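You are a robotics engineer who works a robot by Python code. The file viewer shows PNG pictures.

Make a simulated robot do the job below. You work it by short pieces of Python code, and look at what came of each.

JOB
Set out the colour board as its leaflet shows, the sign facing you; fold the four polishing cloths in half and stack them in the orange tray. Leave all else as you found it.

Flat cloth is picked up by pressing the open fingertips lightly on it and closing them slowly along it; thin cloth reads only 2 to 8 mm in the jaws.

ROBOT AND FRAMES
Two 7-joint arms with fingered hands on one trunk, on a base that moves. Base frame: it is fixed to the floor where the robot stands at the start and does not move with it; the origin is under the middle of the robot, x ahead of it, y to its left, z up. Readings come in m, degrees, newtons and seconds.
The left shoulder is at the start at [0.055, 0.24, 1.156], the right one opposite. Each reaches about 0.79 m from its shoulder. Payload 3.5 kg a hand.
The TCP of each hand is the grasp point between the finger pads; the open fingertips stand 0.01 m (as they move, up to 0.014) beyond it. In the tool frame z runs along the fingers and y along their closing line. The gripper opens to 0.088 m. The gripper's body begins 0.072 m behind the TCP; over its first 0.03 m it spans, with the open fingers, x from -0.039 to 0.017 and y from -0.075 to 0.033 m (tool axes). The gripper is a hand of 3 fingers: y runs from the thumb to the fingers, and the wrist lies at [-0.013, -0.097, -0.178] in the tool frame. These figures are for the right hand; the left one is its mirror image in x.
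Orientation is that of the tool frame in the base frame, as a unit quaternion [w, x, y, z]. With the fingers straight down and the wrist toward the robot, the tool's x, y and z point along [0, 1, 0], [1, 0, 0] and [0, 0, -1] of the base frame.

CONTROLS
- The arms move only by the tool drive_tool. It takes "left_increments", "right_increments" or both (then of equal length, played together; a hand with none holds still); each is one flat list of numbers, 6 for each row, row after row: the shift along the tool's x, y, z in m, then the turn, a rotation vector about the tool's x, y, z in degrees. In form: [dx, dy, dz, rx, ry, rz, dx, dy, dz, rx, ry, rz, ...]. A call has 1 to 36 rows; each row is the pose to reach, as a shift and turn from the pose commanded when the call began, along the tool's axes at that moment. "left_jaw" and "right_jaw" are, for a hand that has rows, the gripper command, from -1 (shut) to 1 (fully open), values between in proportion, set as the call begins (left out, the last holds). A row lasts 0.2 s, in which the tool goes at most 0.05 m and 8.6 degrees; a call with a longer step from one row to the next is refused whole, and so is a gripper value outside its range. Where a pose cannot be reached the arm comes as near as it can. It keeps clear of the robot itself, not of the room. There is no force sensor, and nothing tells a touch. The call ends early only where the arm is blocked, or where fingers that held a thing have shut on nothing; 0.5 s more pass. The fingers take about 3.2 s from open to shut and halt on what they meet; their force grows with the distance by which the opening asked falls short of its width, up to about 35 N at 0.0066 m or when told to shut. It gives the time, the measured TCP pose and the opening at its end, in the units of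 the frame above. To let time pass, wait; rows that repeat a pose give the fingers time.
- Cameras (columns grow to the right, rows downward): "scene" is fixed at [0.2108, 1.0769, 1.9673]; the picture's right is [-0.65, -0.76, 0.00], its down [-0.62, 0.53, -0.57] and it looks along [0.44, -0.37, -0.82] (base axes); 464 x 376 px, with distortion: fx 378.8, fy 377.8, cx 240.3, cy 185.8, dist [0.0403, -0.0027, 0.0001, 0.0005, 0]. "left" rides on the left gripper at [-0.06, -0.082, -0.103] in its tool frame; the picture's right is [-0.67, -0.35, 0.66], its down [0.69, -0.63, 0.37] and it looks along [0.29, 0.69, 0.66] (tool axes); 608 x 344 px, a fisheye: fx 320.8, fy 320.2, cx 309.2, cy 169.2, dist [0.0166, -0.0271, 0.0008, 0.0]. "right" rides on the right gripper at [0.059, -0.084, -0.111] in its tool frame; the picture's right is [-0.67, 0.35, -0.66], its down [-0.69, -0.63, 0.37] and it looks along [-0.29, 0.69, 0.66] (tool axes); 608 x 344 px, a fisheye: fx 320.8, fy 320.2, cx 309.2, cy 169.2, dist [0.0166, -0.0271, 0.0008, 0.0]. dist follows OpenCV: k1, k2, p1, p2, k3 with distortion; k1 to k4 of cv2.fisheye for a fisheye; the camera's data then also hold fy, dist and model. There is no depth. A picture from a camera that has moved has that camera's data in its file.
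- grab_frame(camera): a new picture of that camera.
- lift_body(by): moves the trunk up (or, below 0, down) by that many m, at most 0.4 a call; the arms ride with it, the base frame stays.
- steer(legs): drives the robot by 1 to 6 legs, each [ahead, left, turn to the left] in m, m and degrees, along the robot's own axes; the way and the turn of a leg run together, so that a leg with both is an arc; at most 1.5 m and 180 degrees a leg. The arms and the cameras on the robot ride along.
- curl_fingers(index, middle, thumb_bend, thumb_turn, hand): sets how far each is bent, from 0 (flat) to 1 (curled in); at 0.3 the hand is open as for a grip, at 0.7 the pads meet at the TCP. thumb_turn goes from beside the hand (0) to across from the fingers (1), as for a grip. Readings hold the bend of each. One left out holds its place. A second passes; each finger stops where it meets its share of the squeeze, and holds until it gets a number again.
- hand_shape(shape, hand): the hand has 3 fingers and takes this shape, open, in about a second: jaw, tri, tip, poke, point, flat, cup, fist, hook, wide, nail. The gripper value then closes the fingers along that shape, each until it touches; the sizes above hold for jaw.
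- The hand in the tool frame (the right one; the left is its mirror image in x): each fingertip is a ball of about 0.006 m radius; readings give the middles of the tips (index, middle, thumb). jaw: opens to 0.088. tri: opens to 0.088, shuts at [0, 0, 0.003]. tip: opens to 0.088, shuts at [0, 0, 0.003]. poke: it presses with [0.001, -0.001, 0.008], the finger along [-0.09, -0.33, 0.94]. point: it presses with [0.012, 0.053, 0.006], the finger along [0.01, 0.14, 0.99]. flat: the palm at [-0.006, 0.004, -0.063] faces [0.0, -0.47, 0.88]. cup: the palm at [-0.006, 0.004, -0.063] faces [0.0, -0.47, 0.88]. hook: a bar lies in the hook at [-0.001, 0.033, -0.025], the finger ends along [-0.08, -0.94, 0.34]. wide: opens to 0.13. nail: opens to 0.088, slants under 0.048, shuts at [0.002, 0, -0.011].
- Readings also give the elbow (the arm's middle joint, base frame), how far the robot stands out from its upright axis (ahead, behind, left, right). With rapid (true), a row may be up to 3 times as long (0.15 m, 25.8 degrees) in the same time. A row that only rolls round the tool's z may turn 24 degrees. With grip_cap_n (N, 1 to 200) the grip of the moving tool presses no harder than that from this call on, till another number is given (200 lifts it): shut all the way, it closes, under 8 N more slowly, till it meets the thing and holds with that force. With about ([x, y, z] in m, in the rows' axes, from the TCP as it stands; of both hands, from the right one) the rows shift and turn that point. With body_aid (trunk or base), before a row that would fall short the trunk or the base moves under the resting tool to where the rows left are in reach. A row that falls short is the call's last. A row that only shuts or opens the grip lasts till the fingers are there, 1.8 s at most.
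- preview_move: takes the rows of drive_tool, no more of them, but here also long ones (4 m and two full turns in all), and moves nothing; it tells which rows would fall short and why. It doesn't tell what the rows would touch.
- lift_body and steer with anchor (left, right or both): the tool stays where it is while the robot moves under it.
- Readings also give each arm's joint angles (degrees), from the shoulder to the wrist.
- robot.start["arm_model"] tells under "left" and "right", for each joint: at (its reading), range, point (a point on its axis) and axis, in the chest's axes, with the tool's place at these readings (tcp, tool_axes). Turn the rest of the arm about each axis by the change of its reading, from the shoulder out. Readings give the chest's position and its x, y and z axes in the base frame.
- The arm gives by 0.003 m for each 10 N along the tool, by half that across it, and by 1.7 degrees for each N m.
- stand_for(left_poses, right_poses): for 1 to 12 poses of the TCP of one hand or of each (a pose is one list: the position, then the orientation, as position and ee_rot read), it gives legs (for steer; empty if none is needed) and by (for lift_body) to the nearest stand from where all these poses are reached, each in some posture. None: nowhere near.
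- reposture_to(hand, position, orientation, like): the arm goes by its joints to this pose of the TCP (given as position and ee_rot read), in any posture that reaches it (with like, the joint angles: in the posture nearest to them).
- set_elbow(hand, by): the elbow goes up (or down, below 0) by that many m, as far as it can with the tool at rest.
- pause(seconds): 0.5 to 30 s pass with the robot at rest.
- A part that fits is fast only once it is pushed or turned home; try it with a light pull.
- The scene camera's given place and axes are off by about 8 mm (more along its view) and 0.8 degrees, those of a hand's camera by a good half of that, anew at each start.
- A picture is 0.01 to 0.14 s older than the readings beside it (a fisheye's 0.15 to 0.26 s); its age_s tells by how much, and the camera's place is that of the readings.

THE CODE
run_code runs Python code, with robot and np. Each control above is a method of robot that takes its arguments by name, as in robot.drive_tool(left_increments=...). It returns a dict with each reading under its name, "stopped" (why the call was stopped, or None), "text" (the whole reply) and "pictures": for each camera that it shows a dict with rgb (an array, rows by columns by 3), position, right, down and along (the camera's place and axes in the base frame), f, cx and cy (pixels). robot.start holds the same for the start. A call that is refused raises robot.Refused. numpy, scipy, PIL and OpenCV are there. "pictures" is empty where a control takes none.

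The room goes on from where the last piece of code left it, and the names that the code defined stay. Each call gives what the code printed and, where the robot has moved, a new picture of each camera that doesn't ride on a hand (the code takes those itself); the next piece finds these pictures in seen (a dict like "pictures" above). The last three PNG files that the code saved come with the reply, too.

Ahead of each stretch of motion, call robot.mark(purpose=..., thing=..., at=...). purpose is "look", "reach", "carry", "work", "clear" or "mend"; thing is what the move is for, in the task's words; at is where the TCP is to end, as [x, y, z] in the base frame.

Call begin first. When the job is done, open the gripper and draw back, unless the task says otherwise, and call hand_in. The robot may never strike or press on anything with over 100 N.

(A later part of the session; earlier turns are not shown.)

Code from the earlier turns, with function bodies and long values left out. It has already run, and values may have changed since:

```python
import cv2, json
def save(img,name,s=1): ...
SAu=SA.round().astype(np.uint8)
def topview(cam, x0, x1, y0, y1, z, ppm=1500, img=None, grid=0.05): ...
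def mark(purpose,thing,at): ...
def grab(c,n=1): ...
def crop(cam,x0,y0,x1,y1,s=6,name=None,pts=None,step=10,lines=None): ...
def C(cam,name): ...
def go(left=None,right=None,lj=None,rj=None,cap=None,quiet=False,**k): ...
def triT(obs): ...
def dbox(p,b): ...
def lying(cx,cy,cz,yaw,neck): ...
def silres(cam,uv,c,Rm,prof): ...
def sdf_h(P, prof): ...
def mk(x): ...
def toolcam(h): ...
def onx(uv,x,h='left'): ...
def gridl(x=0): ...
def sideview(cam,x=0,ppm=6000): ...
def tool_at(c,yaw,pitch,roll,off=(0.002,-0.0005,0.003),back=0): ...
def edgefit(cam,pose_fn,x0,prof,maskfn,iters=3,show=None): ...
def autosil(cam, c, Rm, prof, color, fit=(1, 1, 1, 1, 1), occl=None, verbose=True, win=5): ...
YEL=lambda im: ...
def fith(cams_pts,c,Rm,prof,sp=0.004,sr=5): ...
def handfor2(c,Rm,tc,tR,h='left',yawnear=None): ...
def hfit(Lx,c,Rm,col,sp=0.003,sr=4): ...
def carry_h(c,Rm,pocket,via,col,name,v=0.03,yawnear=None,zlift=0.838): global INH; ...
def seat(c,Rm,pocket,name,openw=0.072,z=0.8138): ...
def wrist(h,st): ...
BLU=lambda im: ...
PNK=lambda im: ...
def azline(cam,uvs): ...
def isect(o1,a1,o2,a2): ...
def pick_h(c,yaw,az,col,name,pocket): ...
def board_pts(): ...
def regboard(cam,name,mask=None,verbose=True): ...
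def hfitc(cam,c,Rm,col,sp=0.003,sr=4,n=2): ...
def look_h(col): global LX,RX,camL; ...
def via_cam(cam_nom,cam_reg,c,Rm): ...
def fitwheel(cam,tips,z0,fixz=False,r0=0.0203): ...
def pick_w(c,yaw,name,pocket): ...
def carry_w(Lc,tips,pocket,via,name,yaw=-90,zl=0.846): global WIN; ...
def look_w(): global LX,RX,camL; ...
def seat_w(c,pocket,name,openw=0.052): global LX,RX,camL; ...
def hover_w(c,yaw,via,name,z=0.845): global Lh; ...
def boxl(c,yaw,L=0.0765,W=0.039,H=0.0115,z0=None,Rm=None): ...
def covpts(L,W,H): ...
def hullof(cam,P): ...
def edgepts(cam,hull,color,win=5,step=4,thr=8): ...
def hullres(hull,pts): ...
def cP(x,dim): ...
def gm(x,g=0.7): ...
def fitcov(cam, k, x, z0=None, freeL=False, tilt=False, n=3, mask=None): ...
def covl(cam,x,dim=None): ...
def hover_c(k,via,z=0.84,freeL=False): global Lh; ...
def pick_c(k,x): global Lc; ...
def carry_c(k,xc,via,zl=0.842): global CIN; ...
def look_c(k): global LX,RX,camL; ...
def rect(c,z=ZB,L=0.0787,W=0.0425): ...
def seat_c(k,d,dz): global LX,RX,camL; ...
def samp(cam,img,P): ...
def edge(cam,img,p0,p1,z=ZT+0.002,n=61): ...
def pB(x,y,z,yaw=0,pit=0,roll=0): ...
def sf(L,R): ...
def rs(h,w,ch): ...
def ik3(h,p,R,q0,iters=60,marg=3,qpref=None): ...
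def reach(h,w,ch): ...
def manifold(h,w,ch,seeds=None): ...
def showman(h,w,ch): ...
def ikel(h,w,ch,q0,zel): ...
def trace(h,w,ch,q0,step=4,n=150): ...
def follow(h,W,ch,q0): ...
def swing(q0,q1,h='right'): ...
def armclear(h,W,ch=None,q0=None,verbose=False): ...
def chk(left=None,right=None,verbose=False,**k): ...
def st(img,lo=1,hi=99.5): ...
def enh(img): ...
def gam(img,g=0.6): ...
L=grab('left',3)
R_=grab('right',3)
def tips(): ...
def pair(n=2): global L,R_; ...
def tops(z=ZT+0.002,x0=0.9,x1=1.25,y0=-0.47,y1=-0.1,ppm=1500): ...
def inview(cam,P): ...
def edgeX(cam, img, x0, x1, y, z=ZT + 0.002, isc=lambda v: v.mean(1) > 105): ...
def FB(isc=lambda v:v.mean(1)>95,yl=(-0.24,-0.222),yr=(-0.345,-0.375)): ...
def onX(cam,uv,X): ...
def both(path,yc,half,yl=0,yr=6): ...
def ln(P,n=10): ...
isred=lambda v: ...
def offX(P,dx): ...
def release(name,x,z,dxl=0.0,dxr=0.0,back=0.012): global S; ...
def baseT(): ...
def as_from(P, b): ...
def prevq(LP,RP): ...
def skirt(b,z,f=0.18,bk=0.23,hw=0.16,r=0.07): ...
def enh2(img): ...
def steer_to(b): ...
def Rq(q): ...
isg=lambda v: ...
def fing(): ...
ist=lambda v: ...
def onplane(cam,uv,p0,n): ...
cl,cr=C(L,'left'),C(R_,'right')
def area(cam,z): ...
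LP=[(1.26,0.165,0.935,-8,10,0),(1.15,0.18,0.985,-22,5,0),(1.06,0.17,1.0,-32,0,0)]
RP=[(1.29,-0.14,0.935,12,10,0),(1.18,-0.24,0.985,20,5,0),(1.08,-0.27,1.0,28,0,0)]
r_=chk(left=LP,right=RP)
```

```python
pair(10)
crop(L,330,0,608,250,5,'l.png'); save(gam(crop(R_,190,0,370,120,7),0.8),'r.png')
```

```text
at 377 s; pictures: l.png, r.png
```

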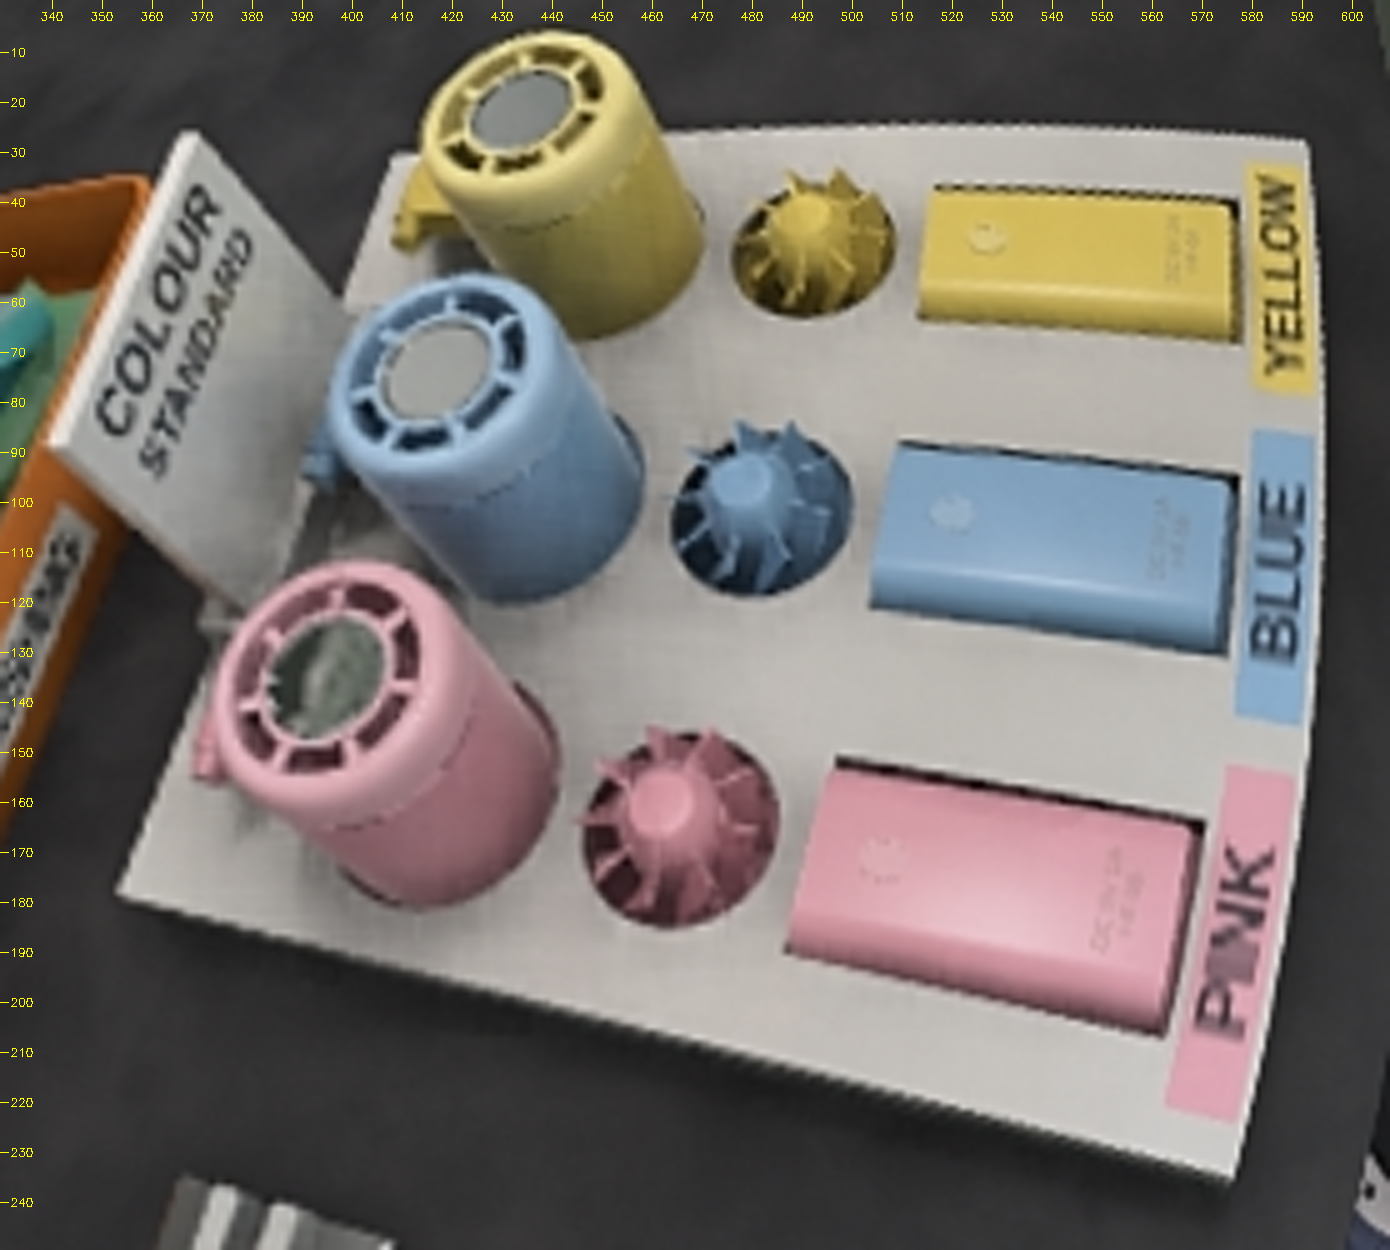

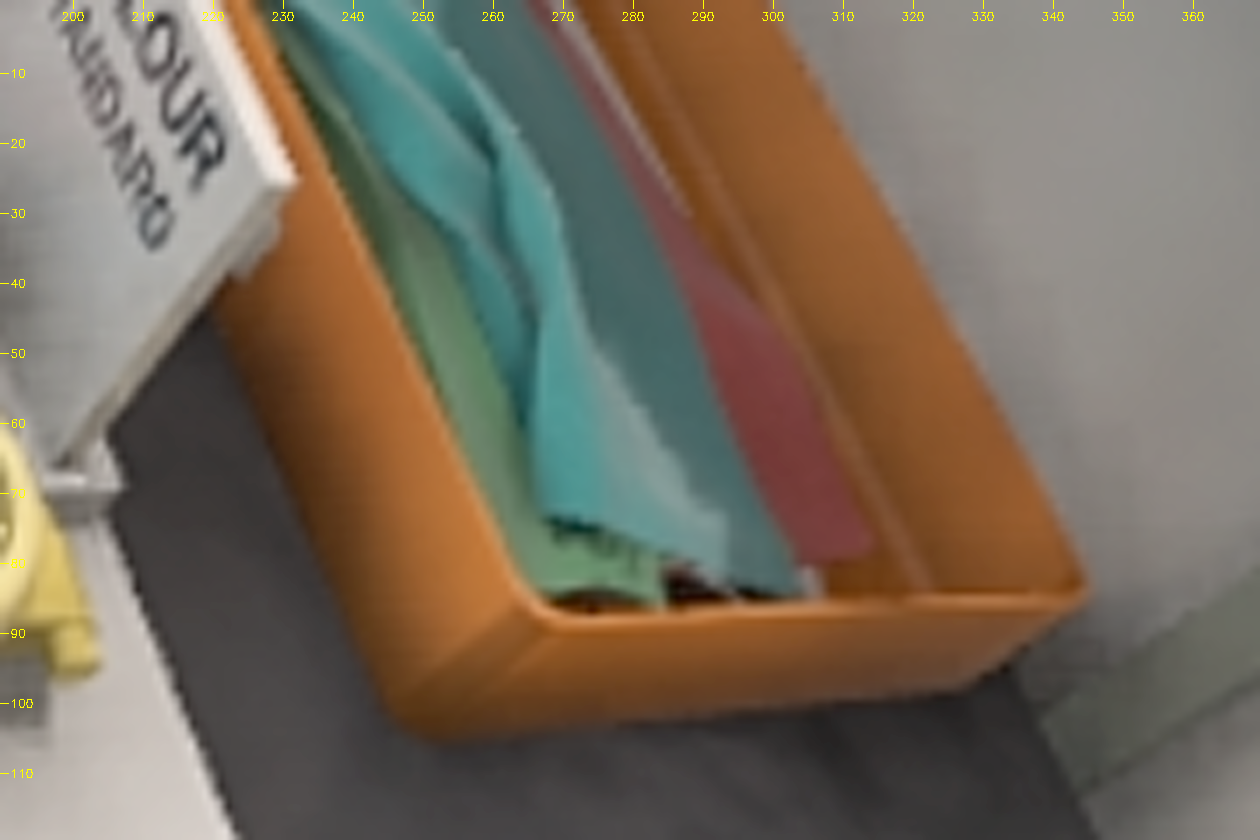

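Request:
hand_in()

```text
Handed in.
```

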